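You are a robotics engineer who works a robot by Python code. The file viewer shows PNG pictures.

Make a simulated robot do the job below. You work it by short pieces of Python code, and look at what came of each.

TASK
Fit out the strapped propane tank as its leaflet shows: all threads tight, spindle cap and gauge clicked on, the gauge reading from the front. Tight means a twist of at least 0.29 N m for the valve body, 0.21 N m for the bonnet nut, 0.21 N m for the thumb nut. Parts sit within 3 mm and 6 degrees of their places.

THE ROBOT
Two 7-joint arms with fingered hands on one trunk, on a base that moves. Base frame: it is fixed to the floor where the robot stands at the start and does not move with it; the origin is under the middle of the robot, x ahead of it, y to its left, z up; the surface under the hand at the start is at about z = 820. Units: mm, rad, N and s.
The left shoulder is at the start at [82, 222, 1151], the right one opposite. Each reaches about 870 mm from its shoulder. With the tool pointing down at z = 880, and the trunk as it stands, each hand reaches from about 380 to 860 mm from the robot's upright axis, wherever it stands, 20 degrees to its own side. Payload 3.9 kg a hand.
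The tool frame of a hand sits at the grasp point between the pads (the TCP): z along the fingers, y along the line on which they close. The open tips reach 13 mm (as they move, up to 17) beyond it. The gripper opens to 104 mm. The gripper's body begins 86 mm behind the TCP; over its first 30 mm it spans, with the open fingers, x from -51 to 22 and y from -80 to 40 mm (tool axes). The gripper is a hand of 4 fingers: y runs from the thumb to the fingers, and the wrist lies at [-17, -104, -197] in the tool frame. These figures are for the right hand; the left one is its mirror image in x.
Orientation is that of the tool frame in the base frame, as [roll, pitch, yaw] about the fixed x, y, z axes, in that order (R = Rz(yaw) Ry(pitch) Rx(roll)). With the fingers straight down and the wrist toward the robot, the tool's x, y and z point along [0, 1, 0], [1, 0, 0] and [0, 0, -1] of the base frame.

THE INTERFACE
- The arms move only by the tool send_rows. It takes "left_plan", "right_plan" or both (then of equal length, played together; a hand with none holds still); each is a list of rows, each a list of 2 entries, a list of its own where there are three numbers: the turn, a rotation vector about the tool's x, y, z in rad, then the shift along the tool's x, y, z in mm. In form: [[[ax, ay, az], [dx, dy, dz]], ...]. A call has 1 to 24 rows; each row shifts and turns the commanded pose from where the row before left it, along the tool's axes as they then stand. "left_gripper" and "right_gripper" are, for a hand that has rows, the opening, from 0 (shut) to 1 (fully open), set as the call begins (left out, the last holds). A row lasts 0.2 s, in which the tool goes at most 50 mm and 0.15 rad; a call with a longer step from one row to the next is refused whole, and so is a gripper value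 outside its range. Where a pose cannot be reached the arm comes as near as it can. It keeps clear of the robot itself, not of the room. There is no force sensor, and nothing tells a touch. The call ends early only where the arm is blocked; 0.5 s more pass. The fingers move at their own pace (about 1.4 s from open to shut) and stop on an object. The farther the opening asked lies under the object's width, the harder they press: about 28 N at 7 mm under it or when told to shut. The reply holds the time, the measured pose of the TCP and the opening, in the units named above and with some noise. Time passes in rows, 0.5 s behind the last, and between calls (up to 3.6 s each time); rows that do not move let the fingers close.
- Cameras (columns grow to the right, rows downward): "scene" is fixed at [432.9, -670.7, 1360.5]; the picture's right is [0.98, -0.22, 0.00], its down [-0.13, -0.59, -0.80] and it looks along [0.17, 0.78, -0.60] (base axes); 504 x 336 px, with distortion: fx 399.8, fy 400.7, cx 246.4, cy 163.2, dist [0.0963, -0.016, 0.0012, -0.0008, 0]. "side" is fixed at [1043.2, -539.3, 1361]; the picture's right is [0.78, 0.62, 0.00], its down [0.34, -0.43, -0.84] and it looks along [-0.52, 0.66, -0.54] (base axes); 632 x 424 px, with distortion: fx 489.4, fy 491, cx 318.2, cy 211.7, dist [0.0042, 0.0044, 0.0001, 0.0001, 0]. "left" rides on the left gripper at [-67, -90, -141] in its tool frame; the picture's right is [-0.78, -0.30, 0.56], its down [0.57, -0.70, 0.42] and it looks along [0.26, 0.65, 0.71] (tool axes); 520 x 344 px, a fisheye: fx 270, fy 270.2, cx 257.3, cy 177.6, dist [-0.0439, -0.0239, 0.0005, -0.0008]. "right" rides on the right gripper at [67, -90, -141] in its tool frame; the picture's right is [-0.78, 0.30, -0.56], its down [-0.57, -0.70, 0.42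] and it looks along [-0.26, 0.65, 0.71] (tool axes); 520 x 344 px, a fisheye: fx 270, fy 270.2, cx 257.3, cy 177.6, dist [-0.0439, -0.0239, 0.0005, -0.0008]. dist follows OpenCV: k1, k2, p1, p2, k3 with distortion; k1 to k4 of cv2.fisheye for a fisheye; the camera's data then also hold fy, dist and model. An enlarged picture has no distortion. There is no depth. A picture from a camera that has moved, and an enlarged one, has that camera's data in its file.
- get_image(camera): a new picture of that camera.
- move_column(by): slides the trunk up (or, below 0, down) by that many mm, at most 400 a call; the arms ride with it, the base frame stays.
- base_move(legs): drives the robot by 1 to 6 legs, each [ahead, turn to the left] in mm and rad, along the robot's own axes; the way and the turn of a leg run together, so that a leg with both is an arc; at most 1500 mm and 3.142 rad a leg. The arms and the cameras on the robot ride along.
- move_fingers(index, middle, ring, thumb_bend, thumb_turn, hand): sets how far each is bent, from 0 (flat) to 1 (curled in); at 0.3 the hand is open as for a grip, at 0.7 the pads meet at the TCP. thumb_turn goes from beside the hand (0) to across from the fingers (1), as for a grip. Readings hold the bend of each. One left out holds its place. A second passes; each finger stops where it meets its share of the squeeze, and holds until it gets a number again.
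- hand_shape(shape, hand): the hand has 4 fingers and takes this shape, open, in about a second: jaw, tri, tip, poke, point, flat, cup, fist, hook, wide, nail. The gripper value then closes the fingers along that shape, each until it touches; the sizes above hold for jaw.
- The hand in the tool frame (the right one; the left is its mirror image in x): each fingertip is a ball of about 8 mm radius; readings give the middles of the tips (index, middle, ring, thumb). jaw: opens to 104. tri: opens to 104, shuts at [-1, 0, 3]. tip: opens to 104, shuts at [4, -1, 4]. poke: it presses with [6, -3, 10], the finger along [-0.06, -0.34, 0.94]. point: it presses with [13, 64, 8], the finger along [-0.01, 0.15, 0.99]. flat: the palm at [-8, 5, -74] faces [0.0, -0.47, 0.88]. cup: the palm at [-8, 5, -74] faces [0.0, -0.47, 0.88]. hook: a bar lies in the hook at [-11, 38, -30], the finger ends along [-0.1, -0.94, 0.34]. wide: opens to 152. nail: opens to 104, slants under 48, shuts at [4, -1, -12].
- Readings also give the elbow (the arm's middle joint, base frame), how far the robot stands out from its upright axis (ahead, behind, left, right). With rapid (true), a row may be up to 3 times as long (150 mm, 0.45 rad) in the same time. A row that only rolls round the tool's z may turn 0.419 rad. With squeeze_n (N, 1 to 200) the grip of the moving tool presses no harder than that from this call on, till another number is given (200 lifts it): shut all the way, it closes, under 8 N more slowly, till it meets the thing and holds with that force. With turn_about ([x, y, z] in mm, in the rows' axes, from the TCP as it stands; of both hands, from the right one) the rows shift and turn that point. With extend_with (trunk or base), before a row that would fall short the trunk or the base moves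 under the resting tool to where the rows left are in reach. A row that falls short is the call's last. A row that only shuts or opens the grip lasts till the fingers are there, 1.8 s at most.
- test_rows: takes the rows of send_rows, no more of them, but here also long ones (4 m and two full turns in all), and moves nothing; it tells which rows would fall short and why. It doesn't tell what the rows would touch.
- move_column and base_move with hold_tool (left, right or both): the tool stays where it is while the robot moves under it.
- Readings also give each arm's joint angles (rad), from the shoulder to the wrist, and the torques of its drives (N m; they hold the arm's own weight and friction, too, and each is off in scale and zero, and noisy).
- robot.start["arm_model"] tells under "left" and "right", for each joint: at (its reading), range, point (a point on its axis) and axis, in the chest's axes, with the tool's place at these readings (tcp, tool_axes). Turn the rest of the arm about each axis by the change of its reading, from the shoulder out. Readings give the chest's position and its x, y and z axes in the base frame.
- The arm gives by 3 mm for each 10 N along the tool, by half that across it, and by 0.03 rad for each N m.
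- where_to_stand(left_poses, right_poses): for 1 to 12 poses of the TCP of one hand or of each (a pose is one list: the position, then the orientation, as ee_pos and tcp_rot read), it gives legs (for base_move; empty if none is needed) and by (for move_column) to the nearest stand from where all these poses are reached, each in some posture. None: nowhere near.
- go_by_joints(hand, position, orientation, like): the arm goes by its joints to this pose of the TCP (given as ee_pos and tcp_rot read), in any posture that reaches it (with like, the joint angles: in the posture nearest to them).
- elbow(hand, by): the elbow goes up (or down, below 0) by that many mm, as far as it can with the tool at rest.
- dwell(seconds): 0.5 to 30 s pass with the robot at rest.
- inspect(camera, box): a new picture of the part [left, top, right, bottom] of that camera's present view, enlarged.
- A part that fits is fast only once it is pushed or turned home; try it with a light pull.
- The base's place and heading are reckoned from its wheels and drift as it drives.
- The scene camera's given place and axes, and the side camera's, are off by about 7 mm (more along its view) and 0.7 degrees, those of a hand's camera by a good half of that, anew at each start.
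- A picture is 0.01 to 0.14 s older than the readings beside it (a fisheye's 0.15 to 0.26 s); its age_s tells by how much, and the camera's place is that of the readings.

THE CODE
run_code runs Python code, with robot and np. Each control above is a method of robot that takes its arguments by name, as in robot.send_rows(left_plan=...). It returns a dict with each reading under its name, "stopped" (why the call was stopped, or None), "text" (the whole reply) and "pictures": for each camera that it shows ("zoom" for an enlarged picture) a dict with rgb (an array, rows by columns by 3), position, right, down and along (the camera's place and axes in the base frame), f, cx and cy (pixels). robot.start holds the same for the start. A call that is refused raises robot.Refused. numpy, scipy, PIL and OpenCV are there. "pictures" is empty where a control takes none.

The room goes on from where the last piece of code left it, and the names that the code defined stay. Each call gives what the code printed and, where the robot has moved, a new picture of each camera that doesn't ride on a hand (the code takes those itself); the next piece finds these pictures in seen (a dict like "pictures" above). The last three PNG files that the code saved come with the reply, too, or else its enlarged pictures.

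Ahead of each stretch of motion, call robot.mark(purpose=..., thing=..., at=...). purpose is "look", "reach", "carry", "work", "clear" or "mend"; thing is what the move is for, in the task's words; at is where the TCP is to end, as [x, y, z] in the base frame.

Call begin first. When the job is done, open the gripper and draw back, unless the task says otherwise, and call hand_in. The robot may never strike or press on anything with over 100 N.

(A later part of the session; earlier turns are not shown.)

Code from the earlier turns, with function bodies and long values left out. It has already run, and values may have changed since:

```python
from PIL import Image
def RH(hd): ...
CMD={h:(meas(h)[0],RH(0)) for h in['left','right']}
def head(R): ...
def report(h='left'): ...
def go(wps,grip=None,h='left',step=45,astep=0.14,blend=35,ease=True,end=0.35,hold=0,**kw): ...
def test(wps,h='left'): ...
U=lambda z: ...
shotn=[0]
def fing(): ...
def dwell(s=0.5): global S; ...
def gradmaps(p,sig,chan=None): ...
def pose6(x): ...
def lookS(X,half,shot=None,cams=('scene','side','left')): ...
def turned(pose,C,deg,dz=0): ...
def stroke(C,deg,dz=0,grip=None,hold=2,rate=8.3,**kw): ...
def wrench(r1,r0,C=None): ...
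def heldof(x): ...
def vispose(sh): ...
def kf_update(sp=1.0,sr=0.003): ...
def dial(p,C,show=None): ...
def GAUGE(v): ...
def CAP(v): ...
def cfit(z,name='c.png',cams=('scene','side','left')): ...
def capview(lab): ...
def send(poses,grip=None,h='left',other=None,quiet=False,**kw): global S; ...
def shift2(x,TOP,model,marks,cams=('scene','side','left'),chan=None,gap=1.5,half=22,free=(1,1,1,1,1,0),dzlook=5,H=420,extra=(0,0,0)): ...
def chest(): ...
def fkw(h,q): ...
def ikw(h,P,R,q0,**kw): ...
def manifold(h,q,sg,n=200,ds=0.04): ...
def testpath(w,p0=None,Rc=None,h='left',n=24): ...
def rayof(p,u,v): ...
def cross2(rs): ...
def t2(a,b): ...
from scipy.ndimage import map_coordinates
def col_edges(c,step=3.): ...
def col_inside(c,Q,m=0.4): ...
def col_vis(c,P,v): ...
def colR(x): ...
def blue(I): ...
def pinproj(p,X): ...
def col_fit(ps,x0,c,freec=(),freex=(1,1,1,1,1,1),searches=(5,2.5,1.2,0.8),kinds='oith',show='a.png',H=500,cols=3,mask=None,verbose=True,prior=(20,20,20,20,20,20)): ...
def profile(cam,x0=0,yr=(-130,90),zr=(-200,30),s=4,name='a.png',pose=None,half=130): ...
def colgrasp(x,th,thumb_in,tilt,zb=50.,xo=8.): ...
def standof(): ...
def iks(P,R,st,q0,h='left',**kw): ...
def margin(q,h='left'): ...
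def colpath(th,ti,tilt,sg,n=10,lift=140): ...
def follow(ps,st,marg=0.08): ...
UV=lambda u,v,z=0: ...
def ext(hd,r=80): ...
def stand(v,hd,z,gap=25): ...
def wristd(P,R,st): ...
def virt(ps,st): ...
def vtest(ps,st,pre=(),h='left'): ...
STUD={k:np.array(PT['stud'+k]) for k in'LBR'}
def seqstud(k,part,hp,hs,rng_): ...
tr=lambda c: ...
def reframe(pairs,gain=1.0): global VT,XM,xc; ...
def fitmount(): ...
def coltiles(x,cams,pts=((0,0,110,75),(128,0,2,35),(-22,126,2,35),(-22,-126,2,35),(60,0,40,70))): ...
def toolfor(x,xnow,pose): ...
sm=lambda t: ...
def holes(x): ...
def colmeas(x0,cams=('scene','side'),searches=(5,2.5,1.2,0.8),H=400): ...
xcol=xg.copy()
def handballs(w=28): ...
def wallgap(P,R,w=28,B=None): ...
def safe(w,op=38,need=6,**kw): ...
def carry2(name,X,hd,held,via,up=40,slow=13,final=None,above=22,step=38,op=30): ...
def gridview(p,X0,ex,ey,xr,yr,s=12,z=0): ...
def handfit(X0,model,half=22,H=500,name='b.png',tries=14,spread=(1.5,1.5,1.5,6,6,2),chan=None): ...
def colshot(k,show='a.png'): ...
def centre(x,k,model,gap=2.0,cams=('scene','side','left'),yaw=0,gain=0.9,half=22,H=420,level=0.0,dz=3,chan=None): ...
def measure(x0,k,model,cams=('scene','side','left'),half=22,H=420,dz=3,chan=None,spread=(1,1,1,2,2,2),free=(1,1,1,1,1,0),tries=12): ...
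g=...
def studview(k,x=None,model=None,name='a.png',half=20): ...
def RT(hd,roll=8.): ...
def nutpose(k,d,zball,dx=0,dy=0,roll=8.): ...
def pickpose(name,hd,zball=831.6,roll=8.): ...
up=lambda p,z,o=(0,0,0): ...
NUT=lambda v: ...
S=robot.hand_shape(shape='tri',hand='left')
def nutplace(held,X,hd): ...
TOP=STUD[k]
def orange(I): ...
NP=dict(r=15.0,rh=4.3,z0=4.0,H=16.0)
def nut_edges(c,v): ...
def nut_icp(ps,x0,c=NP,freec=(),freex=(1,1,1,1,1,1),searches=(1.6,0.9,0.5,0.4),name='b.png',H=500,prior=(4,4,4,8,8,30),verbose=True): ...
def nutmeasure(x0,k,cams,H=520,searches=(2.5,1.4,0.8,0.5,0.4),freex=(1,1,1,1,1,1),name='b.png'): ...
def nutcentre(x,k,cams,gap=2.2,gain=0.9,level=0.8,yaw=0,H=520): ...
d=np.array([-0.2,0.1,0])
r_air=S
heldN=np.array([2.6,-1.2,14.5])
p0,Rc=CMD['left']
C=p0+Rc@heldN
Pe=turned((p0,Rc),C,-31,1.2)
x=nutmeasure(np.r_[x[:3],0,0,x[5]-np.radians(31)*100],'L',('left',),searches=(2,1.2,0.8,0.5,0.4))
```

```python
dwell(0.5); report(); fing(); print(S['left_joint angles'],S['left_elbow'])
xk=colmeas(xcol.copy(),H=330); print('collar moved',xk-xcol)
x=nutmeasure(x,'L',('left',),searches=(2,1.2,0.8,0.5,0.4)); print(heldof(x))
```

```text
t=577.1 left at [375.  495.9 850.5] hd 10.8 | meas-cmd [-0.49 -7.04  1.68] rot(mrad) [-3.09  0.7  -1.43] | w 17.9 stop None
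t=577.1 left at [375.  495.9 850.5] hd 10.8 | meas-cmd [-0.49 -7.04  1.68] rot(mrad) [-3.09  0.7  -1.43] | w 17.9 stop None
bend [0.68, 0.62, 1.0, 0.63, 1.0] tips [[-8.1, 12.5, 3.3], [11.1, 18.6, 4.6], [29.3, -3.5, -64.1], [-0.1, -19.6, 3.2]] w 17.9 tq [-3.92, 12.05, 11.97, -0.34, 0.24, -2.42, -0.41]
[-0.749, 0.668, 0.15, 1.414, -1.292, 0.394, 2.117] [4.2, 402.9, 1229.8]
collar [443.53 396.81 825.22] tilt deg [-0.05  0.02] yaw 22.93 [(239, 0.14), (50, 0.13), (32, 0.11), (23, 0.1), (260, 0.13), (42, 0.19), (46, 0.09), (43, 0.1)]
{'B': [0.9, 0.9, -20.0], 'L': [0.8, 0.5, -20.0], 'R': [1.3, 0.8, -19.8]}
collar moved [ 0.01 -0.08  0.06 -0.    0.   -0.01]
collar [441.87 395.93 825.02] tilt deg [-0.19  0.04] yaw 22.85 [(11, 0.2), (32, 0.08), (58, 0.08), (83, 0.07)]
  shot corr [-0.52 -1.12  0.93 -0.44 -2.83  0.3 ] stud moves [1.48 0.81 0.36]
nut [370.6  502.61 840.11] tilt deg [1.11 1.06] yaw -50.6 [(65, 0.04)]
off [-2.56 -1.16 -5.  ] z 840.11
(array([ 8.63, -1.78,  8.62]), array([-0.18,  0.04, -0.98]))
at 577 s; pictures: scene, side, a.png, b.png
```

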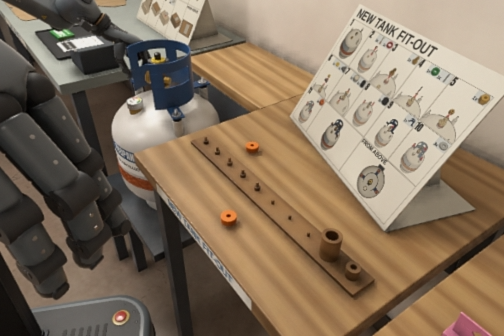

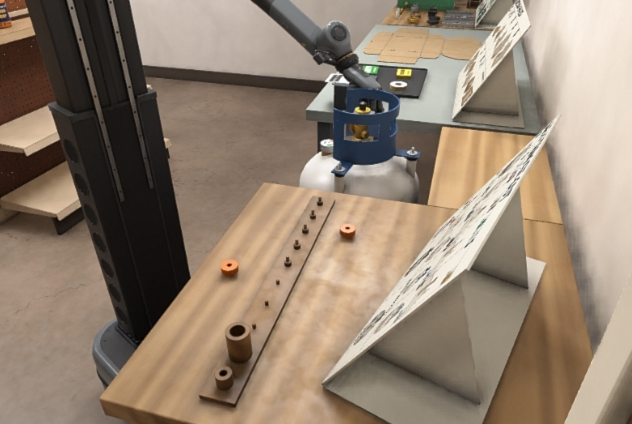

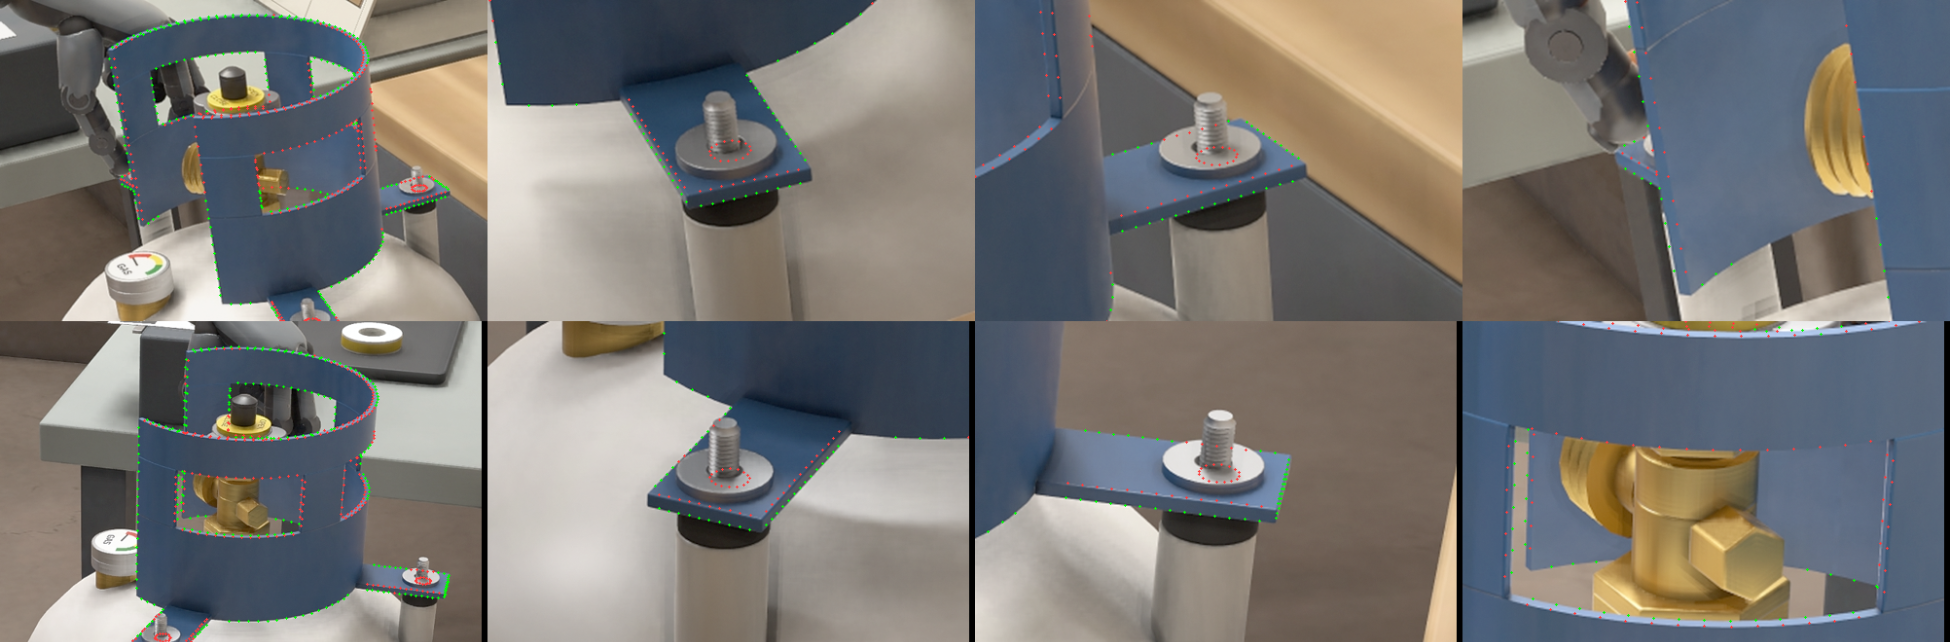

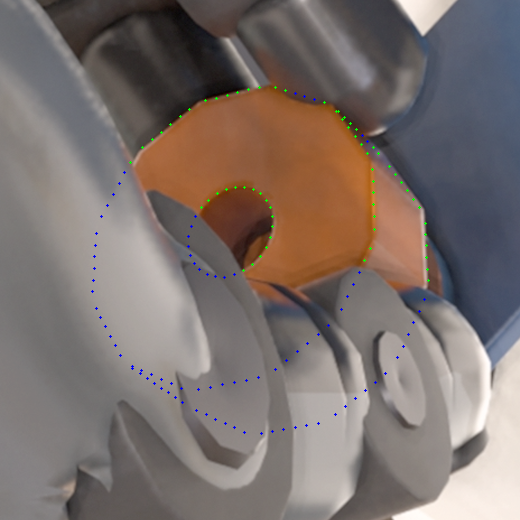

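```python
send([CMD['left']]*3,0.50); fing(); kf_update()
x=nutmeasure(np.r_[TOP[:2],837.3,0,0,x[5]],'L',('left',),searches=(2,1.2,0.8,0.5,0.4)); print(heldof(x))
q=np.array(S['left_joint angles']); print(q)
def simstroke(q,poses,h='left'):
    out=[]
    for P,R in poses:
        q,ok=ikw(h,P,R,q,marg=0.0); out.append(q.copy())
    return np.array(out)
for sg in(1,-1):
    M=manifold('left',q,sg,n=200); print('dir',sg)
    for qq in list(M[::10]):
        Q=simstroke(qq,[nutpose('L',d,844) for d in range(-22,39,6)]); print(qq.round(2),fkw('left',qq)[2][3].round(0),'max step',np.abs(np.diff(Q,axis=0)).max().round(2),'end',Q[-1].round(2))
```

```text
t=578.8 left at [374.1 503.2 850.7] hd 10.8 | meas-cmd [-1.39  0.26  1.88] rot(mrad) [ 2.99  0.84 -1.28] | w 51.8 stop None
bend [0.5, 0.5, 0.95, 0.5, 1.0] tips [[-9.6, 33.3, 4.1], [11.5, 33.4, 4.5], [29.8, -7.3, -53.7], [-0.2, -34.5, 2.6]] w 51.8 tq [-1.32, 8.76, 7.56, 3.65, 0.58, -0.08, 0.0]
collar [443.77 398.04 825.14] tilt deg [-0.01  0.01] yaw 22.90 [(21, 0.19), (38, 0.08), (66, 0.07), (81, 0.06)]
  shot corr [ 1.05 -0.2  -0.48 -0.21  0.18 -0.85] stud moves [-0.31 -1.18 -0.05]
nut [372.54 503.51 837.49] tilt deg [ 0.71 -0.56] yaw -53.4 [(126, 0.06)]
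off [-0.62 -0.26 -7.62] z 837.49
(array([ 1.43, -2.7 , 11.55]), array([-0.16,  0.02, -0.99]))
[-0.74  0.67  0.16  1.4  -1.29  0.4   2.1 ]
dir 1
[-0.74  0.67  0.16  1.4  -1.29  0.4   2.1 ] [   6.  403. 1233.] max step 0.4 end [-0.55  1.26 -0.67  1.79 -0.22 -0.9   2.61]
[-0.7   0.49  0.34  1.4  -1.54  0.56  2.16] [   5.  368. 1203.] max step 0.26 end [-0.17 -0.4   1.22  1.77 -2.86  0.73  3.  ]
[-0.62  0.31  0.54  1.41 -1.76  0.73  2.13] [  17.  326. 1173.] max step 0.16 end [-0.17 -0.4   1.22  1.77 -2.86  0.73  3.  ]
[-0.51  0.13  0.76  1.43 -1.95  0.9   2.07] [  42.  285. 1146.] max step 0.15 end [-0.17 -0.4   1.22  1.77 -2.86  0.73  3.  ]
[-0.36 -0.01  0.99  1.45 -2.12  1.05  1.97] [  79.  250. 1127.] max step 0.18 end [-0.17 -0.4   1.22  1.77 -2.86  0.73  3.  ]
[-0.19 -0.12  1.24  1.47 -2.29  1.18  1.86] [ 123.  222. 1116.] max step 0.22 end [-0.17 -0.4   1.22  1.77 -2.86  0.73  3.  ]
[-0.   -0.18  1.5   1.5  -2.44  1.29  1.74] [ 170.  204. 1113.] max step 0.22 end [-0.17 -0.4   1.22  1.77 -2.86  0.73  3.  ]
[ 0.2  -0.2   1.77  1.53 -2.6   1.39  1.61] [ 219.  195. 1118.] max step 0.15 end [ 0.78 -0.4   2.36  1.79 -2.8   0.73  2.12]
[ 0.4  -0.17  2.03  1.55 -2.76  1.46  1.47] [ 268.  195. 1130.] max step 0.08 end [ 0.79 -0.4   2.37  1.79 -2.8   0.74  2.11]
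dir -1
[-0.74  0.67  0.16  1.4  -1.29  0.4   2.1 ] [   6.  403. 1233.] max step 0.4 end [-0.55  1.26 -0.67  1.79 -0.22 -0.9   2.61]
[-0.77  0.8   0.01  1.42 -1.    0.27  1.97] [  13.  428. 1255.] max step 0.15 end [-0.65  1.11 -0.5   1.78 -0.24 -0.89  2.44]
[-0.78  0.89 -0.1   1.46 -0.7   0.18  1.76] [  19.  443. 1270.] max step 0.11 end [-0.72  0.87 -0.3   1.77 -0.27 -0.87  2.17]
[-0.78  0.94 -0.16  1.51 -0.4   0.11  1.52] [  24.  451. 1279.] max step 0.09 end [-0.73  0.61 -0.13  1.76 -0.3  -0.84  1.89]
[-0.79  0.97 -0.2   1.57 -0.12  0.06  1.26] [  26.  455. 1285.] max step 0.09 end [-0.7   0.37  0.03  1.76 -0.33 -0.81  1.62]
[-0.79  0.98 -0.2   1.62  0.17  0.01  0.99] [  26.  457. 1288.] max step 0.1 end [-0.65  0.16  0.17  1.76 -0.34 -0.78  1.37]
[-0.8   0.97 -0.18  1.68  0.44 -0.05  0.71] [  24.  456. 1288.] max step 0.12 end [-0.59 -0.01  0.3   1.77 -0.34 -0.76  1.16]
[-0.8   0.94 -0.12  1.72  0.7  -0.11  0.42] [  20.  451. 1283.] max step 0.15 end [-0.52 -0.13  0.41  1.77 -0.34 -0.75  0.99]
[-0.8   0.85 -0.03  1.75  0.92 -0.21  0.13] [  10.  437. 1270.] max step 0.16 end [-0.46 -0.21  0.49  1.78 -0.33 -0.74  0.87]
[-0.78  0.69  0.11  1.76  1.04 -0.38 -0.13] [  -1.  406. 1242.] max step 0.18 end [-0.41 -0.27  0.57  1.78 -0.32 -0.73  0.78]
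[-0.72  0.47  0.28  1.77  1.04 -0.58 -0.34] [  -2.  360. 1204.] max step 0.15 end [-0.34 -0.34  0.67  1.79 -0.31 -0.72  0.67]
[-0.63  0.26  0.45  1.77  0.97 -0.77 -0.51] [  15.  310. 1168.] max step 0.13 end [-0.25 -0.4   0.78  1.8  -0.3  -0.72  0.54]
[-0.49  0.07  0.65  1.76  0.88 -0.96 -0.67] [  49.  265. 1139.] max step 0.21 end [-0.25 -0.4   0.78  1.8  -0.3  -0.72  0.55]
[-0.32 -0.08  0.87  1.76  0.77 -1.12 -0.82] [  95.  229. 1121.] max step 0.23 end [-0.25 -0.4   0.78  1.8  -0.3  -0.72  0.55]
[-0.12 -0.18  1.11  1.75  0.66 -1.25 -0.97] [ 147.  204. 1114.] max step 0.23 end [-0.25 -0.4   0.78  1.8  -0.3  -0.72  0.55]
[ 0.09 -0.22  1.36  1.73  0.53 -1.36 -1.12] [ 201.  192. 1116.] max step 0.24 end [ 0.79 -0.4   2.05  1.83 -0.09 -0.74 -0.56]
[ 0.31 -0.2   1.61  1.71  0.4  -1.44 -1.27] [ 254.  190. 1126.] max step 0.09 end [ 0.79 -0.4   2.05  1.83 -0.09 -0.74 -0.56]
[ 0.51 -0.13  1.85  1.67  0.25 -1.5  -1.44] [ 305.  199. 1144.] max step 0.08 end [ 0.93 -0.29  2.23  1.83 -0.07 -0.76 -0.76]
[ 0.69 -0.02  2.08  1.63  0.07 -1.53 -1.61] [ 351.  219. 1170.] max step 0.08 end [ 1.09 -0.09  2.46  1.83 -0.04 -0.79 -1.06]
[ 0.83  0.13  2.29  1.59 -0.11 -1.52 -1.79] [ 387.  250. 1202.] max step 0.1 end [ 1.15  0.04  2.57  1.83 -0.03 -0.81 -1.23]
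[ 0.94  0.32  2.49  1.54 -0.31 -1.48 -1.97] [ 410.  289. 1237.] max step 0.1 end [ 1.15  0.04  2.57  1.83 -0.03 -0.81 -1.23]
at 579 s; pictures: scene, side, b.png
```

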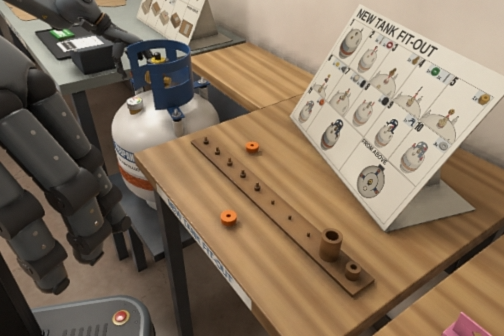

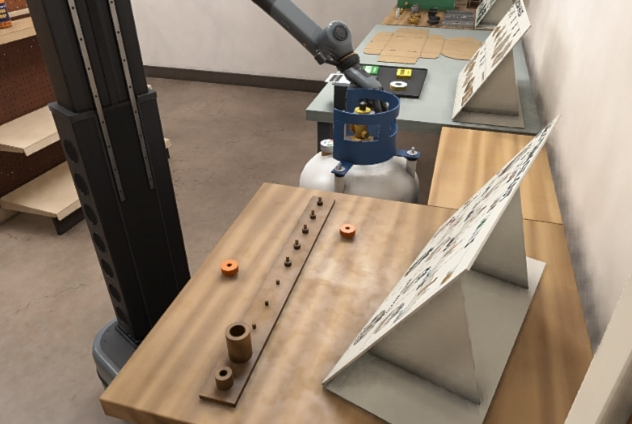

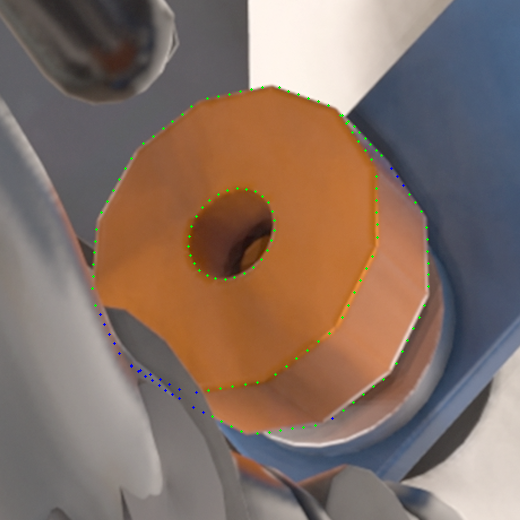

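```python
def nutmeasureZ(x0,k,cams=('left',),H=480,searches=(2,1.2,0.8,0.5,0.4),name='b.png'):
    """nut on its stud: only height and turn are free"""
    sh=colshot(k,show=None) if 'left' in cams else None
    pr=lookS(np.r_[STUD[k][:2],x0[2]+10],26,sh,cams); best=None
    for dy in(0,10,20):
        y0=np.r_[STUD[k][:2],x0[2],0,0,x0[5]+np.radians(dy)*100]
        x_=nut_icp(pr,y0,searches=searches,freex=(1,1,1,0,0,1),prior=(0.25,0.25,4,8,8,100),name=None,verbose=False); sc_=nutscore(pr,x_)
        if best is None or sc_>best[0]: best=(sc_,x_)
    x_=nut_icp(pr,best[1],searches=(0.5,0.4),freex=(1,1,1,0,0,1),prior=(0.25,0.25,4,8,8,100),H=H,name=name); print('off',(x_[:3]-STUD[k])[:2],'z %.2f'%x_[2],'yaw mod 30: %.1f'%(np.degrees(x_[5]/100)%30)); return x_,sh
def nutscore(pr,x_):
    tot=0
    for p in pr.values():
        gx,gy=gradmaps(p,1.0); R=pose6(x_); P,T,K=nut_edges(NP,R.T@(p['position']-x_[:3])); u=pinproj(p,P@R.T+x_[:3])[0]
        g=np.sqrt((gx**2+gy**2).sum(-1)); tot+=np.sqrt(map_coordinates(g,[u[:,1],u[:,0]],order=1,mode='nearest')).mean()
    return tot
p0,Rc=CMD['left']; pv_,Rv=vispose(shotn[0]); off_cmd=p0-pv_; print('cmd - vision',off_cmd)
Pn=nutpose('L',6,845.2); Pn=(Pn[0]+off_cmd*[0.6,0.6,0.6],Pn[1]); t=test([Pn]); assert 'every row' in t,t
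robot.mark(purpose='work',thing='thumb nut',at=list(Pn[0]))
go([Pn],astep=0.09,hold=2); kf_update(); fing(); print(S['left_joint angles'],S['left_elbow'])
x,sh=nutmeasureZ(x,'L'); pv_,Rv=vispose(sh); print('cmd - vision',CMD['left'][0]-pv_,'nut in hand',Rv.T@(x[:3]+U(8)-pv_))
```

```text
cmd - vision [0.48 0.01 0.41]
t=581.1 left at [373.9 503.7 848.2] hd 38.7 | meas-cmd [-0.55  0.38 -1.02] rot(mrad) [-1.64 -3.34 -1.74] | w 52.3 stop None
bend [0.5, 0.5, 0.95, 0.5, 1.0] tips [[-9.6, 33.3, 4.1], [11.5, 33.4, 4.5], [29.8, -7.3, -53.7], [-0.2, -34.5, 2.6]] w 52.3 tq [-1.66, 7.05, 5.98, 5.85, 0.79, -0.63, -0.01]
[-0.689, 0.248, 0.517, 1.604, -2.297, 0.546, 3.004] [-2.9, 305.7, 1175.6]
collar [444.22 398.94 824.74] tilt deg [0.29 0.01] yaw 22.71 [(24, 0.18), (62, 0.11), (72, 0.07), (110, 0.08)]
  shot corr [ 0.86  0.51 -1.34 -3.59  3.12 -5.3 ] stud moves [-1.12 -2.21 -0.2 ]
nut [372.88 502.89 837.67] tilt deg [0. 0.] yaw -53.6 [(122, 0.07)]
off [-0.27 -0.88] z 837.67 yaw mod 30: 6.4
cmd - vision [0.11 1.73 0.05] nut in hand [ 2.17 -0.27  2.84]
at 581 s; pictures: scene, side, b.png
```

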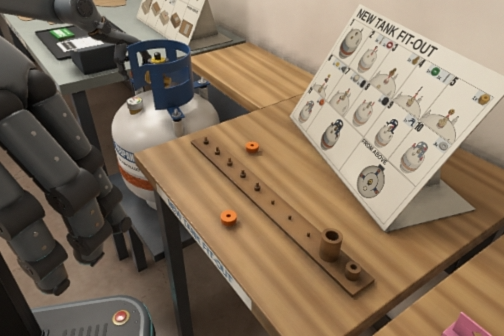

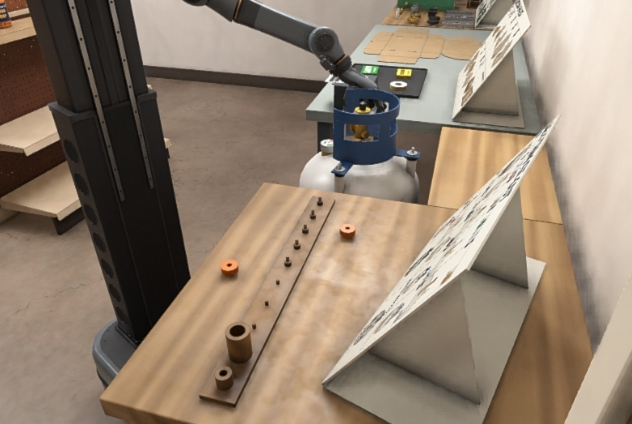

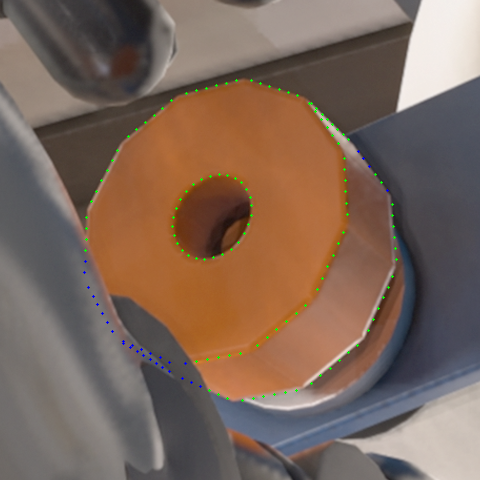

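```python
def rubloop(yT=25.5,yF=25.3,rT=21.1,rF=19.6,xi=-9.8,xm=10.4,xt=-0.4,xin=10.,xout=21.):
    """places of the nut's axis as seen from the hand (x to the ring side, y along the heading), one cycle"""
    a0=np.arcsin((xin-xt)/rT); a1=-np.arcsin(min(0.94,(xout+xt)/rT)); out=[]
    for a in np.linspace(a0,a1,6): out.append((xt+rT*np.sin(a),-yT+rT*np.cos(a)))
    b0=-np.arcsin((xout+xi)/rF); s=(xi+rF*np.sin(b0),yF-rF*np.cos(b0))
    out.append((-xout-0.8,(out[-1][1]+s[1])/2)); out.append(s)
    out.append((xi+rF*np.sin(b0/3),yF-rF*np.cos(b0/3))); out.append((-3.0,yF-rF+0.9)); out.append((3.5,yF-rF+0.9)); out.append((xin+0.5,yF-rF))
    return np.array(out)
LOOP=rubloop(); print(LOOP.round(1))
def rubposes(Cc,R,zTCP,n,dz=0,loop=LOOP):
    A=RH(head(R)); pts=np.tile(loop,(n,1)); return [(np.r_[Cc[:2],zTCP+dz*i/len(pts)]-A@[a,b,0],R) for i,(a,b) in enumerate(pts)]
p0,Rc=CMD['left']; Cc=TOP+np.r_[(p0-pv_)[:2]*0.6,0]
rp=rubposes(Cc,Rc,p0[2],1); print([round(wallgap(*p,w=38)[0]) for p in rp])
q=np.array(S['left_joint angles']); q[6]=2.99; q,_=ikw('left',p0,Rc,q,marg=0.0)
for sg in(1,-1):
    M=manifold('left',q,sg,n=120); print('dir',sg)
    for qq in list(M[::8]):
        Q=simstroke(qq,rp); Q2=simstroke(qq,[nutpose('L',d,844) for d in(6,11,16,11,6,0,-6,-12,-18,-22)])
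        print(qq.round(2),fkw('left',qq)[2][3].round(0),'rub step',np.abs(np.diff(Q,axis=0)).max().round(2),'q7',Q[:,6].max().round(2),'| stroke step',np.abs(np.diff(Q2,axis=0)).max().round(2),'q7',Q2[:,6].max().round(2),'q2',Q2[:,1].min().round(2))
```

```text
[[ 10.   -7.1]
 [  3.1  -4.7]
 [ -4.2  -4.7]
 [-11.   -7.3]
 [-16.6 -12. ]
 [-20.2 -18.3]
 [-21.8  -4.5]
 [-21.    9.2]
 [-13.7   6.1]
 [ -3.    6.6]
 [  3.5   6.6]
 [ 10.5   5.7]]
[22, 28, 35, 40, 39, 38, 45, 47, 41, 31, 24, 18]
dir 1
[-0.69  0.24  0.52  1.61 -2.31  0.56  3.  ] [  -2.  304. 1177.] rub step 0.05 q7 3.0 | stroke step 0.16 q7 3.0 q2 -0.06
[-0.6   0.07  0.67  1.62 -2.33  0.65  2.81] [  18.  263. 1155.] rub step 0.04 q7 2.83 | stroke step 0.14 q7 3.0 q2 -0.06
[-0.5  -0.08  0.84  1.63 -2.37  0.74  2.63] [  46.  226. 1138.] rub step 0.03 q7 2.66 | stroke step 0.12 q7 2.83 q2 -0.18
[-0.36 -0.21  1.02  1.64 -2.42  0.82  2.48] [  81.  195. 1127.] rub step 0.03 q7 2.5 | stroke step 0.1 q7 2.65 q2 -0.29
[-0.21 -0.3   1.22  1.66 -2.47  0.9   2.33] [ 119.  171. 1122.] rub step 0.04 q7 2.35 | stroke step 0.09 q7 2.49 q2 -0.37
[-0.04 -0.36  1.44  1.67 -2.52  0.97  2.2 ] [ 158.  155. 1122.] rub step 0.04 q7 2.21 | stroke step 0.15 q7 2.41 q2 -0.4
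[ 0.13 -0.38  1.65  1.68 -2.58  1.03  2.07] [ 198.  145. 1126.] rub step 0.15 q7 2.15 | stroke step 0.2 q7 2.42 q2 -0.4
[ 0.31 -0.38  1.87  1.69 -2.64  1.08  1.94] [ 237.  141. 1133.] rub step 0.06 q7 1.95 | stroke step 0.18 q7 2.0 q2 -0.4
[ 0.48 -0.34  2.09  1.7  -2.71  1.13  1.81] [ 277.  143. 1145.] rub step 0.03 q7 1.82 | stroke step 0.07 q7 1.92 q2 -0.38
[ 0.65 -0.26  2.3   1.71 -2.79  1.17  1.67] [ 317.  152. 1160.] rub step 0.03 q7 1.68 | stroke step 0.07 q7 1.76 q2 -0.3
dir -1
[-0.69  0.24  0.52  1.61 -2.31  0.56  3.  ] [  -2.  304. 1177.] rub step 0.05 q7 3.0 | stroke step 0.16 q7 3.0 q2 -0.06
at 581 s; pictures: none, as the robot has not moved
```

```python
def rubloop(yT=25.5,yF=25.3,rT=21.0,rF=19.5,xi=-9.8,xm=10.4,xt=-0.4,xin=14.,xout=21.):
    a0=np.arcsin((xin-xt)/rT); a1=-np.arcsin(min(0.92,(xout+xt)/rT)); out=[]
    for a in np.linspace(a0,a1,6): out.append((xt+rT*np.sin(a),-yT+rT*np.cos(a)))
    b0=-np.arcsin((xout+xi)/rF); s=(xi+rF*np.sin(b0),yF-rF*np.cos(b0))
    out.append((-xout-1.0,-3.0)); out.append(s); out.append((xi+0.5,yF-rF)); out.append((2.0,yF-rF+0.8)); out.append((xin,yF-rF+0.2))
    return np.array(out)
LOOP=rubloop()
def spin(k,n,dz,opening=0.34,sq=16):
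    p0,Rc=CMD['left']; A=RH(head(Rc)); rp=rubposes(Cc,Rc,p0[2],n,dz,LOOP); home=(p0+U(dz),Rc)
    ps_=[(np.r_[Cc[:2],p0[2]]-A@[11,-2,0],Rc)]+rp+[home]
    g=min(wallgap(*p,w=38)[0] for p in ps_); t=test(ps_[:24]); assert g>8 and 'every row' in t,(g,t)
    robot.mark(purpose='work',thing='thumb nut',at=list(home[0])); send(ps_,opening,squeeze_n=sq); fing()
spin('L',2,-1.0); print(S['left_joint angles'])
dwell(0.5)
x,sh=nutmeasureZ(x-[0,0,1.5,0,0,0],'L',searches=(3,1.8,1,0.6,0.4)); pv_,Rv=vispose(sh); print('cmd - vision',CMD['left'][0]-pv_)
```

```text
t=586.5 left at [374.3 502.2 849.4] hd 38.7 | meas-cmd [ 0.01 -1.25  1.55] rot(mrad) [-0.98 -6.14 -1.93] | w 35.3 stop None
bend [0.57, 0.56, 0.95, 0.57, 1.0] tips [[-8.8, 25.3, 4.4], [10.7, 26.2, 3.7], [29.8, -7.3, -53.7], [0.1, -26.3, 3.0]] w 35.3 tq [-1.78, 5.84, 5.69, 6.92, 0.74, -0.57, 0.02]
[-0.649, 0.159, 0.59, 1.609, -2.306, 0.595, 2.902]
t=587.0 left at [374.2 502.3 849.2] hd 38.7 | meas-cmd [-0.09 -1.15  1.35] rot(mrad) [ 0.12 -2.72 -1.22] | w 35.3 stop None
collar [444.   398.07 824.95] tilt deg [ 0.21 -0.02] yaw 22.65 [(21, 0.23), (61, 0.11), (71, 0.08), (107, 0.08)]
  shot corr [ 0.58  0.3  -0.86 -4.06  1.3  -5.31] stud moves [-1.01 -1.45 -0.22]
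nut [372.53 502.41 838.01] tilt deg [0. 0.] yaw -47.7 [(107, 0.07)]
off [-0.63 -1.35] z 838.01 yaw mod 30: 12.3
cmd - vision [-0.27  1.42 -1.47]
at 587 s; pictures: scene, side, b.png
```

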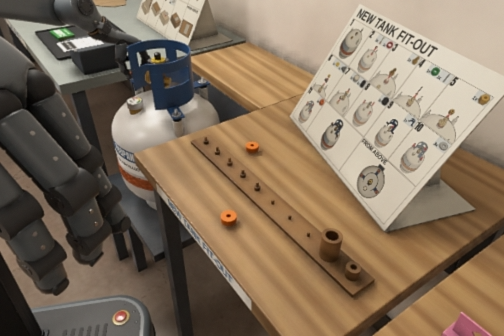

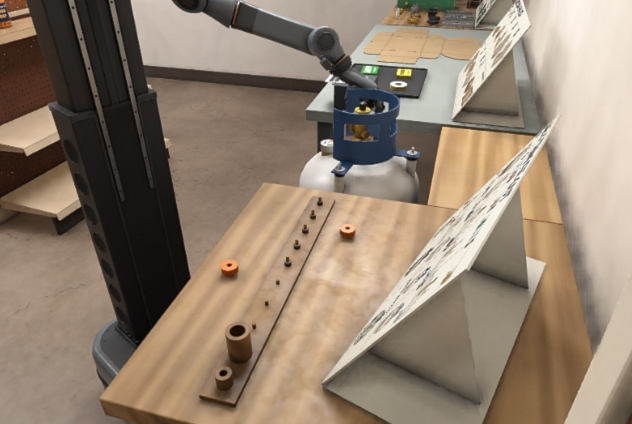

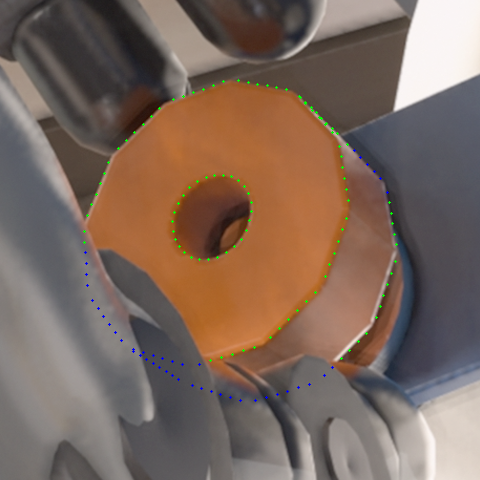

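```python
def state(k,x0,name='b.png',H=420):
    x_,sh=nutmeasureZ(x0,k,name=name,H=H); pv_,Rv=vispose(sh); A=RH(head(Rv))
    X=np.r_[STUD[k][:2],0]; print('  nut in heading frame',(A.T@(X-pv_))[:2],'ball dist',[round(float(np.linalg.norm((pv_+Rv@np.array(t)-X)[:2])),1) for t in np.array(S['left_fingertips'])[[0,1,3]]],'ball z',[round(float((pv_+Rv@np.array(t))[2]),1) for t in np.array(S['left_fingertips'])[[0,1,3]]]); return x_,np.array(Image.open(name))
p0,Rc=CMD['left']; A=RH(head(Rc)); at=lambda a,r=21.0:(np.r_[Cc[:2],p0[2]]-A@[-0.4+r*np.sin(np.radians(a)),-25.5+r*np.cos(np.radians(a)),0],Rc)
r_free=S; ims=[]
send([at(15,25),at(15),at(15),at(15)]); fing(); wrench(S,r_free); x,I=state('L',x); ims.append(I)
send([at(5),at(5),at(5)]); fing(); wrench(S,r_free); x,I=state('L',x); ims.append(I)
Image.fromarray(np.hstack(ims)).save('a.png')
```

```text
t=587.9 left at [379.2 502.9 849. ] hd 38.7 | meas-cmd [-1.24 -1.25  1.15] rot(mrad) [ 0.12 -2.72 -1.22] | w 35.4 stop None
bend [0.57, 0.56, 0.95, 0.57, 1.0] tips [[-8.8, 25.3, 4.4], [10.7, 26.2, 3.7], [29.8, -7.3, -53.7], [-0.3, -27.0, 2.2]] w 35.4 tq [-0.78, 6.36, 6.05, 6.82, 0.79, -0.87, 0.0]
hand pushes: F [ 1.39  1.14 -1.15] M [0.1  0.04 0.23] +- [0.22 0.22 0.16] resid [-0.28  0.06 -0.25  0.28 -0.07 -0.01  0.  ]
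collar [442.31 398.28 825.59] tilt deg [ 0.01 -0.09] yaw 22.69 [(21, 0.23), (57, 0.09), (62, 0.09), (101, 0.07)]
  shot corr [ 1.96 -1.07 -0.1  -3.74 -1.35 -2.76] stud moves [ 0.78 -1.67 -0.42]
nut [371.95 502.41 838.34] tilt deg [0. 0.] yaw -47.7 [(92, 0.05)]
off [-1.21 -1.36] z 838.34 yaw mod 30: 12.3
  nut in heading frame [ 4.58 -3.9 ] ball dist [32.3, 30.6, 23.7] ball z [846.1, 844.0, 847.1]
t=588.6 left at [376.3 506.3 849.1] hd 38.7 | meas-cmd [-1.39 -0.26  1.25] rot(mrad) [-1.44 -3.97 -1.21] | w 36.6 stop None
bend [0.57, 0.56, 0.95, 0.55, 1.0] tips [[-8.8, 25.3, 4.4], [10.7, 26.2, 3.7], [29.8, -7.3, -53.7], [-0.3, -27.0, 2.2]] w 36.6 tq [-1.28, 7.13, 6.64, 6.59, 0.82, -1.0, -0.05]
hand pushes: F [ 0.64  2.2  -0.49] M [ 0.03 -0.01  0.15] +- [0.22 0.22 0.16] resid [-0.4   0.43 -0.34  0.04 -0.   -0.02  0.  ]
collar [440.65 398.55 824.05] tilt deg [ 0.12 -0.08] yaw 22.76 [(23, 0.17), (63, 0.12), (71, 0.08), (107, 0.07)]
  shot corr [ 1.65 -3.25 -0.44 -3.65  0.9  -2.61] stud moves [ 2.58 -1.81  0.91]
nut [372.41 502.5  837.99] tilt deg [0. 0.] yaw -18.2 [(104, 0.06)]
off [-0.75 -1.26] z 837.99 yaw mod 30: 11.8
  nut in heading frame [ 1.79 -4.2 ] ball dist [31.5, 31.5, 22.9] ball z [846.2, 844.0, 847.2]
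at 589 s; pictures: scene, side, b.png, a.png
```

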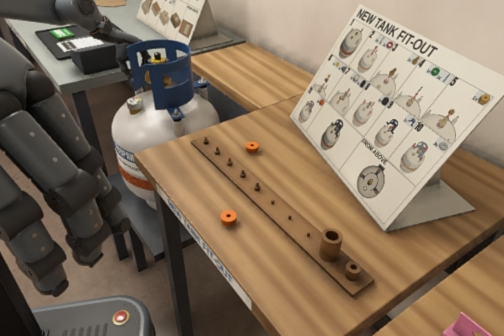

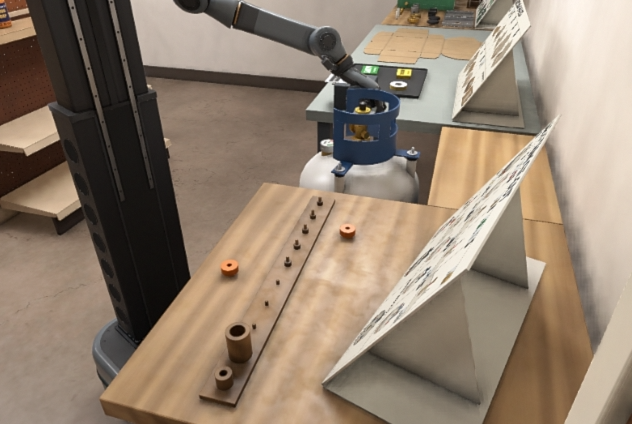

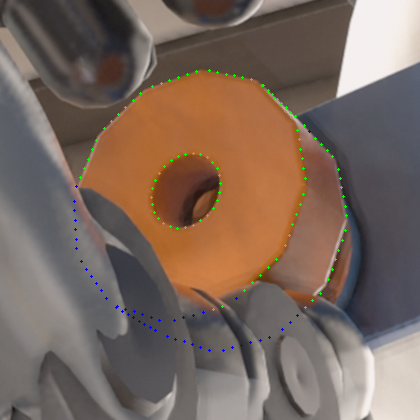

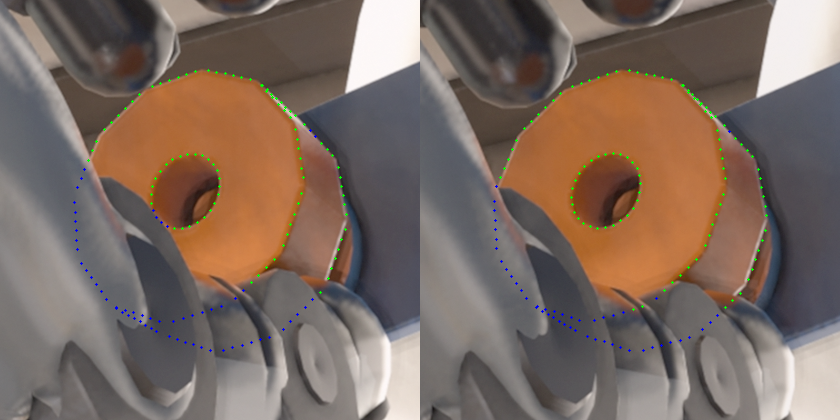

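```python
at2=lambda xx,yy:(np.r_[Cc[:2],p0[2]]-A@[xx,yy,0],Rc); ims=[]
send([at2(1.4,-6.8),at2(1.4,-8.8),at2(1.4,-8.8),at2(1.4,-8.8)]); fing(); wrench(S,r_free); x,I=state('L',x); ims.append(I)
send([at2(-1.0,-8.8),at2(-3.6,-9.0),at2(-3.6,-9.0),at2(-3.6,-9.0)]); fing(); wrench(S,r_free); x,I=state('L',x); ims.append(I)
Image.fromarray(np.hstack(ims)).save('a.png')
```

```text
t=589.9 left at [378.3 507.8 848.8] hd 38.7 | meas-cmd [-2.66 -1.43  0.95] rot(mrad) [-2.06 -3.19 -1.36] | w 36.6 stop None
bend [0.57, 0.56, 0.95, 0.55, 1.0] tips [[-8.8, 25.3, 4.4], [10.7, 26.2, 3.7], [29.8, -7.3, -53.7], [0.0, -28.5, 3.4]] w 36.6 tq [0.06, 7.49, 6.51, 7.73, 0.99, -1.46, 0.02]
hand pushes: F [ 3.15  2.71 -0.32] M [0.12 0.01 0.2 ] +- [0.22 0.22 0.16] resid [-0.59  0.31 -0.49  0.28 -0.06 -0.03  0.  ]
collar [443.36 396.48 825.12] tilt deg [ 0.09 -0.09] yaw 22.76 [(22, 0.13), (60, 0.1), (67, 0.08), (108, 0.08)]
  shot corr [-0.39 -0.48  0.3  -3.55  0.52 -2.32] stud moves [-0.13  0.24 -0.1 ]
nut [372.23 502.56 838.25] tilt deg [0. 0.] yaw -18.3 [(102, 0.07)]
off [-0.93 -1.21] z 838.25 yaw mod 30: 11.7
  nut in heading frame [ 0.46 -6.64] ball dist [33.4, 34.2, 21.9] ball z [846.9, 844.8, 846.7]
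t=591.0 left at [375.3 509.2 848.9] hd 38.7 | meas-cmd [-2.69 -4.05  1.05] rot(mrad) [-4.03 -0.73 -1.81] | w 35.6 stop None
bend [0.57, 0.56, 0.95, 0.57, 1.0] tips [[-8.8, 25.3, 4.4], [10.7, 26.2, 3.7], [29.8, -7.3, -53.7], [0.1, -26.9, 2.5]] w 35.6 tq [0.61, 8.98, 8.12, 7.3, 1.02, -1.93, -0.06]
hand pushes: F [ 3.78  6.15 -0.57] M [-0.07 -0.03  0.01] +- [0.22 0.22 0.16] resid [-0.18  0.7  -0.22 -0.22  0.05 -0.   -0.  ]
collar [442.94 397.34 824.97] tilt deg [ 0.02 -0.01] yaw 22.80 [(22, 0.2), (62, 0.12), (69, 0.08), (107, 0.08)]
  shot corr [ 0.52 -0.61 -0.18 -1.73 -0.23 -2.05] stud moves [ 0.34 -0.59  0.1 ]
nut [372.28 502.69 837.89] tilt deg [0. 0.] yaw -25.6 [(113, 0.07)]
off [-0.87 -1.08] z 837.89 yaw mod 30: 4.4
  nut in heading frame [-2.89 -4.8 ] ball dist [30.8, 33.6, 22.3] ball z [845.9, 843.8, 846.7]
at 591 s; pictures: scene, side, b.png, a.png
```

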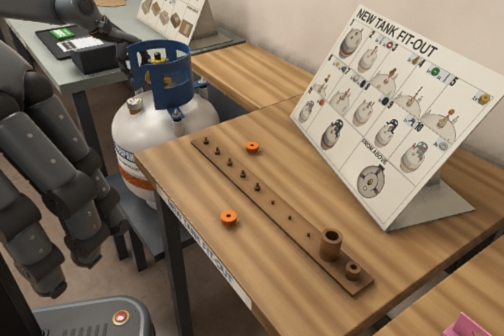

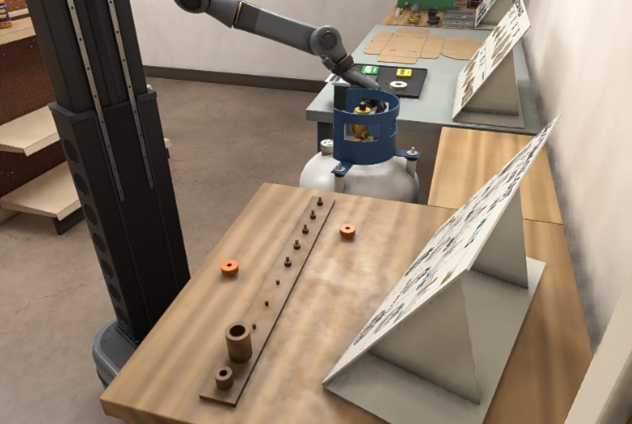

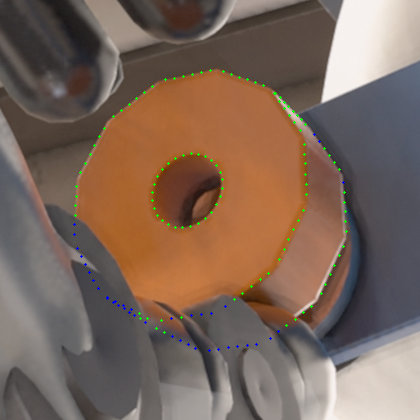

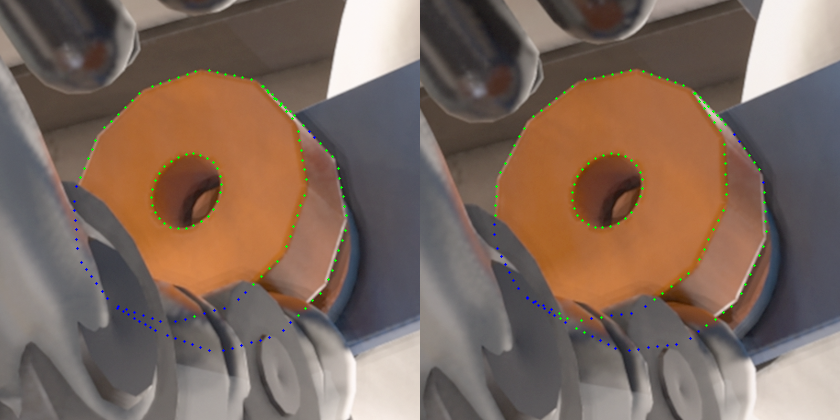

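```python
def rubloop(yT=25.8,yF=25.3,rT=16.5,rF=15.0,xi=-9.8,xm=10.4,xt=-0.4,a_in=62,a_out=70,b_out=45,b_in=20):
    out=[(xt+rT*np.sin(a),-yT+rT*np.cos(a)) for a in np.radians(np.linspace(a_in,-a_out,6))]
    F=lambda x0,b:(x0+rF*np.sin(np.radians(b)),yF-rF*np.cos(np.radians(b)))
    out+=[(-20.0,-3.0),F(xi,-b_out),F(xi,2),(3.0,yF-rF+0.5),F(xm,b_in)]
    return np.array(out)
LOOP=rubloop(); print(LOOP.round(1))
zc=p0[2]; pts=np.vstack([LOOP[3:],LOOP,LOOP[:4],[(-5,-2)]]); print(len(pts))
ps_=[(np.r_[Cc[:2],zc-1.5*i/len(pts)]-A@[a,b,0],Rc) for i,(a,b) in enumerate(pts)]
g=min(wallgap(*p,w=38)[0] for p in ps_); t=test(ps_); print(g); assert g>12 and 'every row' in t,t
send(ps_); fing(); print(S['left_joint angles'])
x,I=state('L',x-[0,0,1.5,0,0,0],H=520)
```

```text
[[ 14.2 -18.1]
 [  9.2 -12.4]
 [  2.2  -9.5]
 [ -5.3 -10. ]
 [-11.8 -13.9]
 [-15.9 -20.2]
 [-20.   -3. ]
 [-20.4  14.7]
 [ -9.3  10.3]
 [  3.   10.8]
 [ 15.5  11.2]]
24
11.527869021680885
Traceback (most recent call last):
  File "code234", line 9, in <module>
    g=min(wallgap(*p,w=38)[0] for p in ps_); t=test(ps_); print(g); assert g>12 and 'every row' in t,t
                                                                           ^^^^^^^^^^^^^^^^^^^^^^^^^
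AssertionError: every row is in reach
left fingertips at the last pose, as now bent (base frame): [[397.0, 518.0, 844.0], [385.0, 534.0, 841.0], [342.0, 534.0, 896.0], [350.0, 492.0, 844.0]]
at 591 s; pictures: scene, side
```

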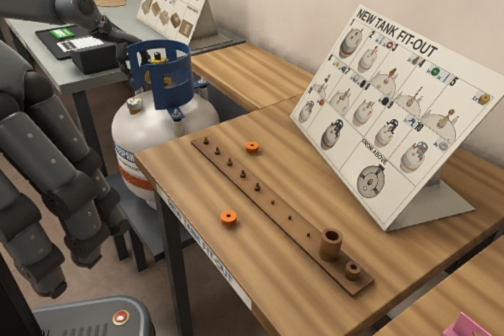

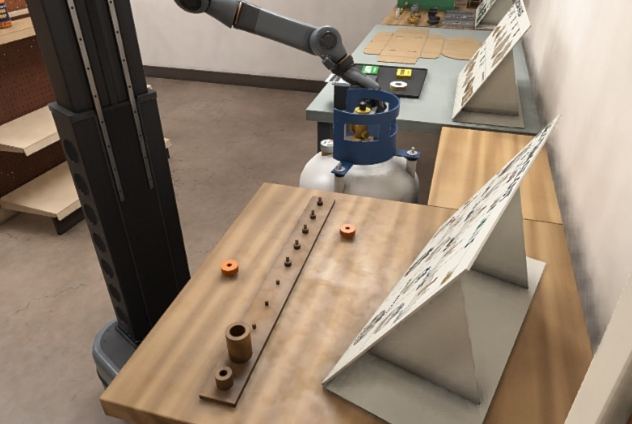

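```python
LOOP=np.array([(16.5,-6),(11.6,-13.2),(3.9,-9.9),(-4.7,-9.9),(-12.1,-14.1),(-17,-20.4),(-26,-18),(-29.5,7),(-20.8,14.3),(-11.1,10.3),(1,10.8),(13.8,10.8)])
pts=np.vstack([LOOP[3:],LOOP,[(15,0),(2,0)]]); print(len(pts))
ps_=[(np.r_[Cc[:2],zc-1.5*i/len(pts)]-A@[a,b,0],Rc) for i,(a,b) in enumerate(pts)]; ps_.append(ps_[-1])
g=min(wallgap(*p,w=38)[0] for p in ps_); t=test(ps_); print(g); assert g>10 and 'every row' in t,t
send(ps_); fing(); print(S['left_joint angles'])
x,I=state('L',x-[0,0,1.5,0,0,0],H=520)
```

```text
23
13.303795775342323
t=596.1 left at [374.3 502.5 847.2] hd 38.7 | meas-cmd [-0.18 -0.75  0.79] rot(mrad) [-1.6  -5.36 -2.07] | w 33.4 stop None
bend [0.56, 0.56, 0.95, 0.57, 1.0] tips [[-8.7, 25.8, 3.3], [10.4, 25.3, 3.8], [29.8, -7.3, -53.7], [0.2, -26.1, 3.6]] w 33.4 tq [-1.55, 6.31, 5.12, 6.73, 0.85, -0.64, 0.02]
[-0.642, 0.152, 0.595, 1.597, -2.3, 0.593, 2.883]
collar [440.25 398.89 825.76] tilt deg [ 0.29 -0.22] yaw 22.74 [(23, 0.18), (63, 0.12), (72, 0.09), (104, 0.1)]
  shot corr [ 2.44 -3.23  1.03 -6.8   3.12 -2.79] stud moves [ 2.98 -2.12 -0.95]
nut [372.86 502.8  835.88] tilt deg [0. 0.] yaw -10.1 [(93, 0.05)]
off [-0.3  -0.97] z 835.88 yaw mod 30: 19.9
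  nut in heading frame [ 4.03 -0.55] ball dist [29.4, 26.5, 25.9] ball z [843.6, 840.3, 842.2]
at 596 s; pictures: scene, side, b.png
```

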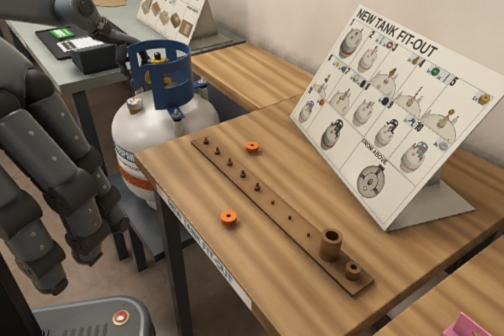

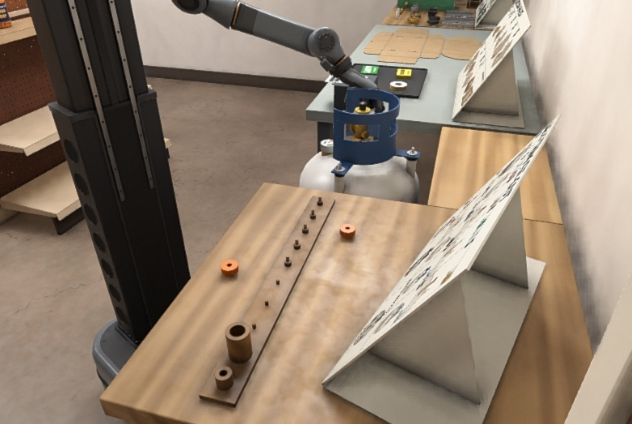

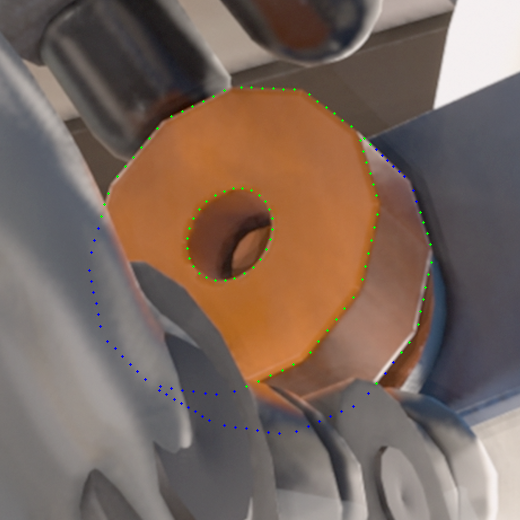

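```python
def spin(k,n,dz=0,opening=None,sq=None,zc=None):
    p0,Rc=CMD['left']; A=RH(head(Rc)); zc=p0[2] if zc is None else zc
    pts=np.vstack([[(10,-2)]]+[LOOP]*n+[[(14.5,0),(2,0),(2,0)]])
    ps_=[(np.r_[Cc[:2],zc+dz*i/(len(pts)-2)]-A@[a,b,0],Rc) for i,(a,b) in enumerate(pts)]; ps_[-1]=ps_[-2]
    g=min(wallgap(*p,w=38)[0] for p in ps_); t=test(ps_[:24]); assert g>9 and 'every row' in t,(g,t)
    robot.mark(purpose='work',thing='thumb nut',at=list(ps_[-1][0])); kw={} if sq is None else {'squeeze_n':sq}
    # break between calls only where no finger touches the nut
    cuts=[0]+[i for i in range(20,len(ps_)-4,24)]+[len(ps_)]
    if cuts[-1]-cuts[-2]>24: cuts.insert(-1,cuts[-2]+12)
    for a,b in zip(cuts,cuts[1:]): send(ps_[a:b],opening if a==0 else None,quiet=b<len(ps_),**(kw if a==0 else {}))
    fing()
spin('L',3,-0.3); print(S['left_joint angles'])
x,I=state('L',x-[0,0,2.5,0,0,0],H=520)
```

```text
t=605.0 left at [375.2 501.6 846.6] hd 38.6 | meas-cmd [ 0.72 -1.65  0.49] rot(mrad) [-1.6  -5.36 -3.07] | w 34.6 stop None
bend [0.57, 0.57, 0.95, 0.57, 1.0] tips [[-9.3, 24.8, 3.7], [11.0, 24.7, 4.1], [29.8, -7.3, -53.7], [-0.2, -26.4, 2.8]] w 34.6 tq [-1.59, 6.52, 6.11, 6.45, 0.91, -0.57, -0.02]
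[-0.635, 0.136, 0.606, 1.6, -2.307, 0.6, 2.873]
collar [442.46 396.81 824.09] tilt deg [ 0.31 -0.04] yaw 22.78 [(23, 0.15), (62, 0.12), (72, 0.09), (106, 0.08)]
  shot corr [-0.85 -1.62  0.12 -3.9   4.   -4.08] stud moves [0.78 0.02 0.46]
nut [372.76 502.77 834.23] tilt deg [0. 0.] yaw 21.1 [(101, 0.07)]
off [-0.4 -1. ] z 834.23 yaw mod 30: 21.1
  nut in heading frame [ 2.85 -0.36] ball dist [28.1, 26.1, 26.3] ball z [844.2, 840.8, 843.8]
at 605 s; pictures: scene, side, b.png
```

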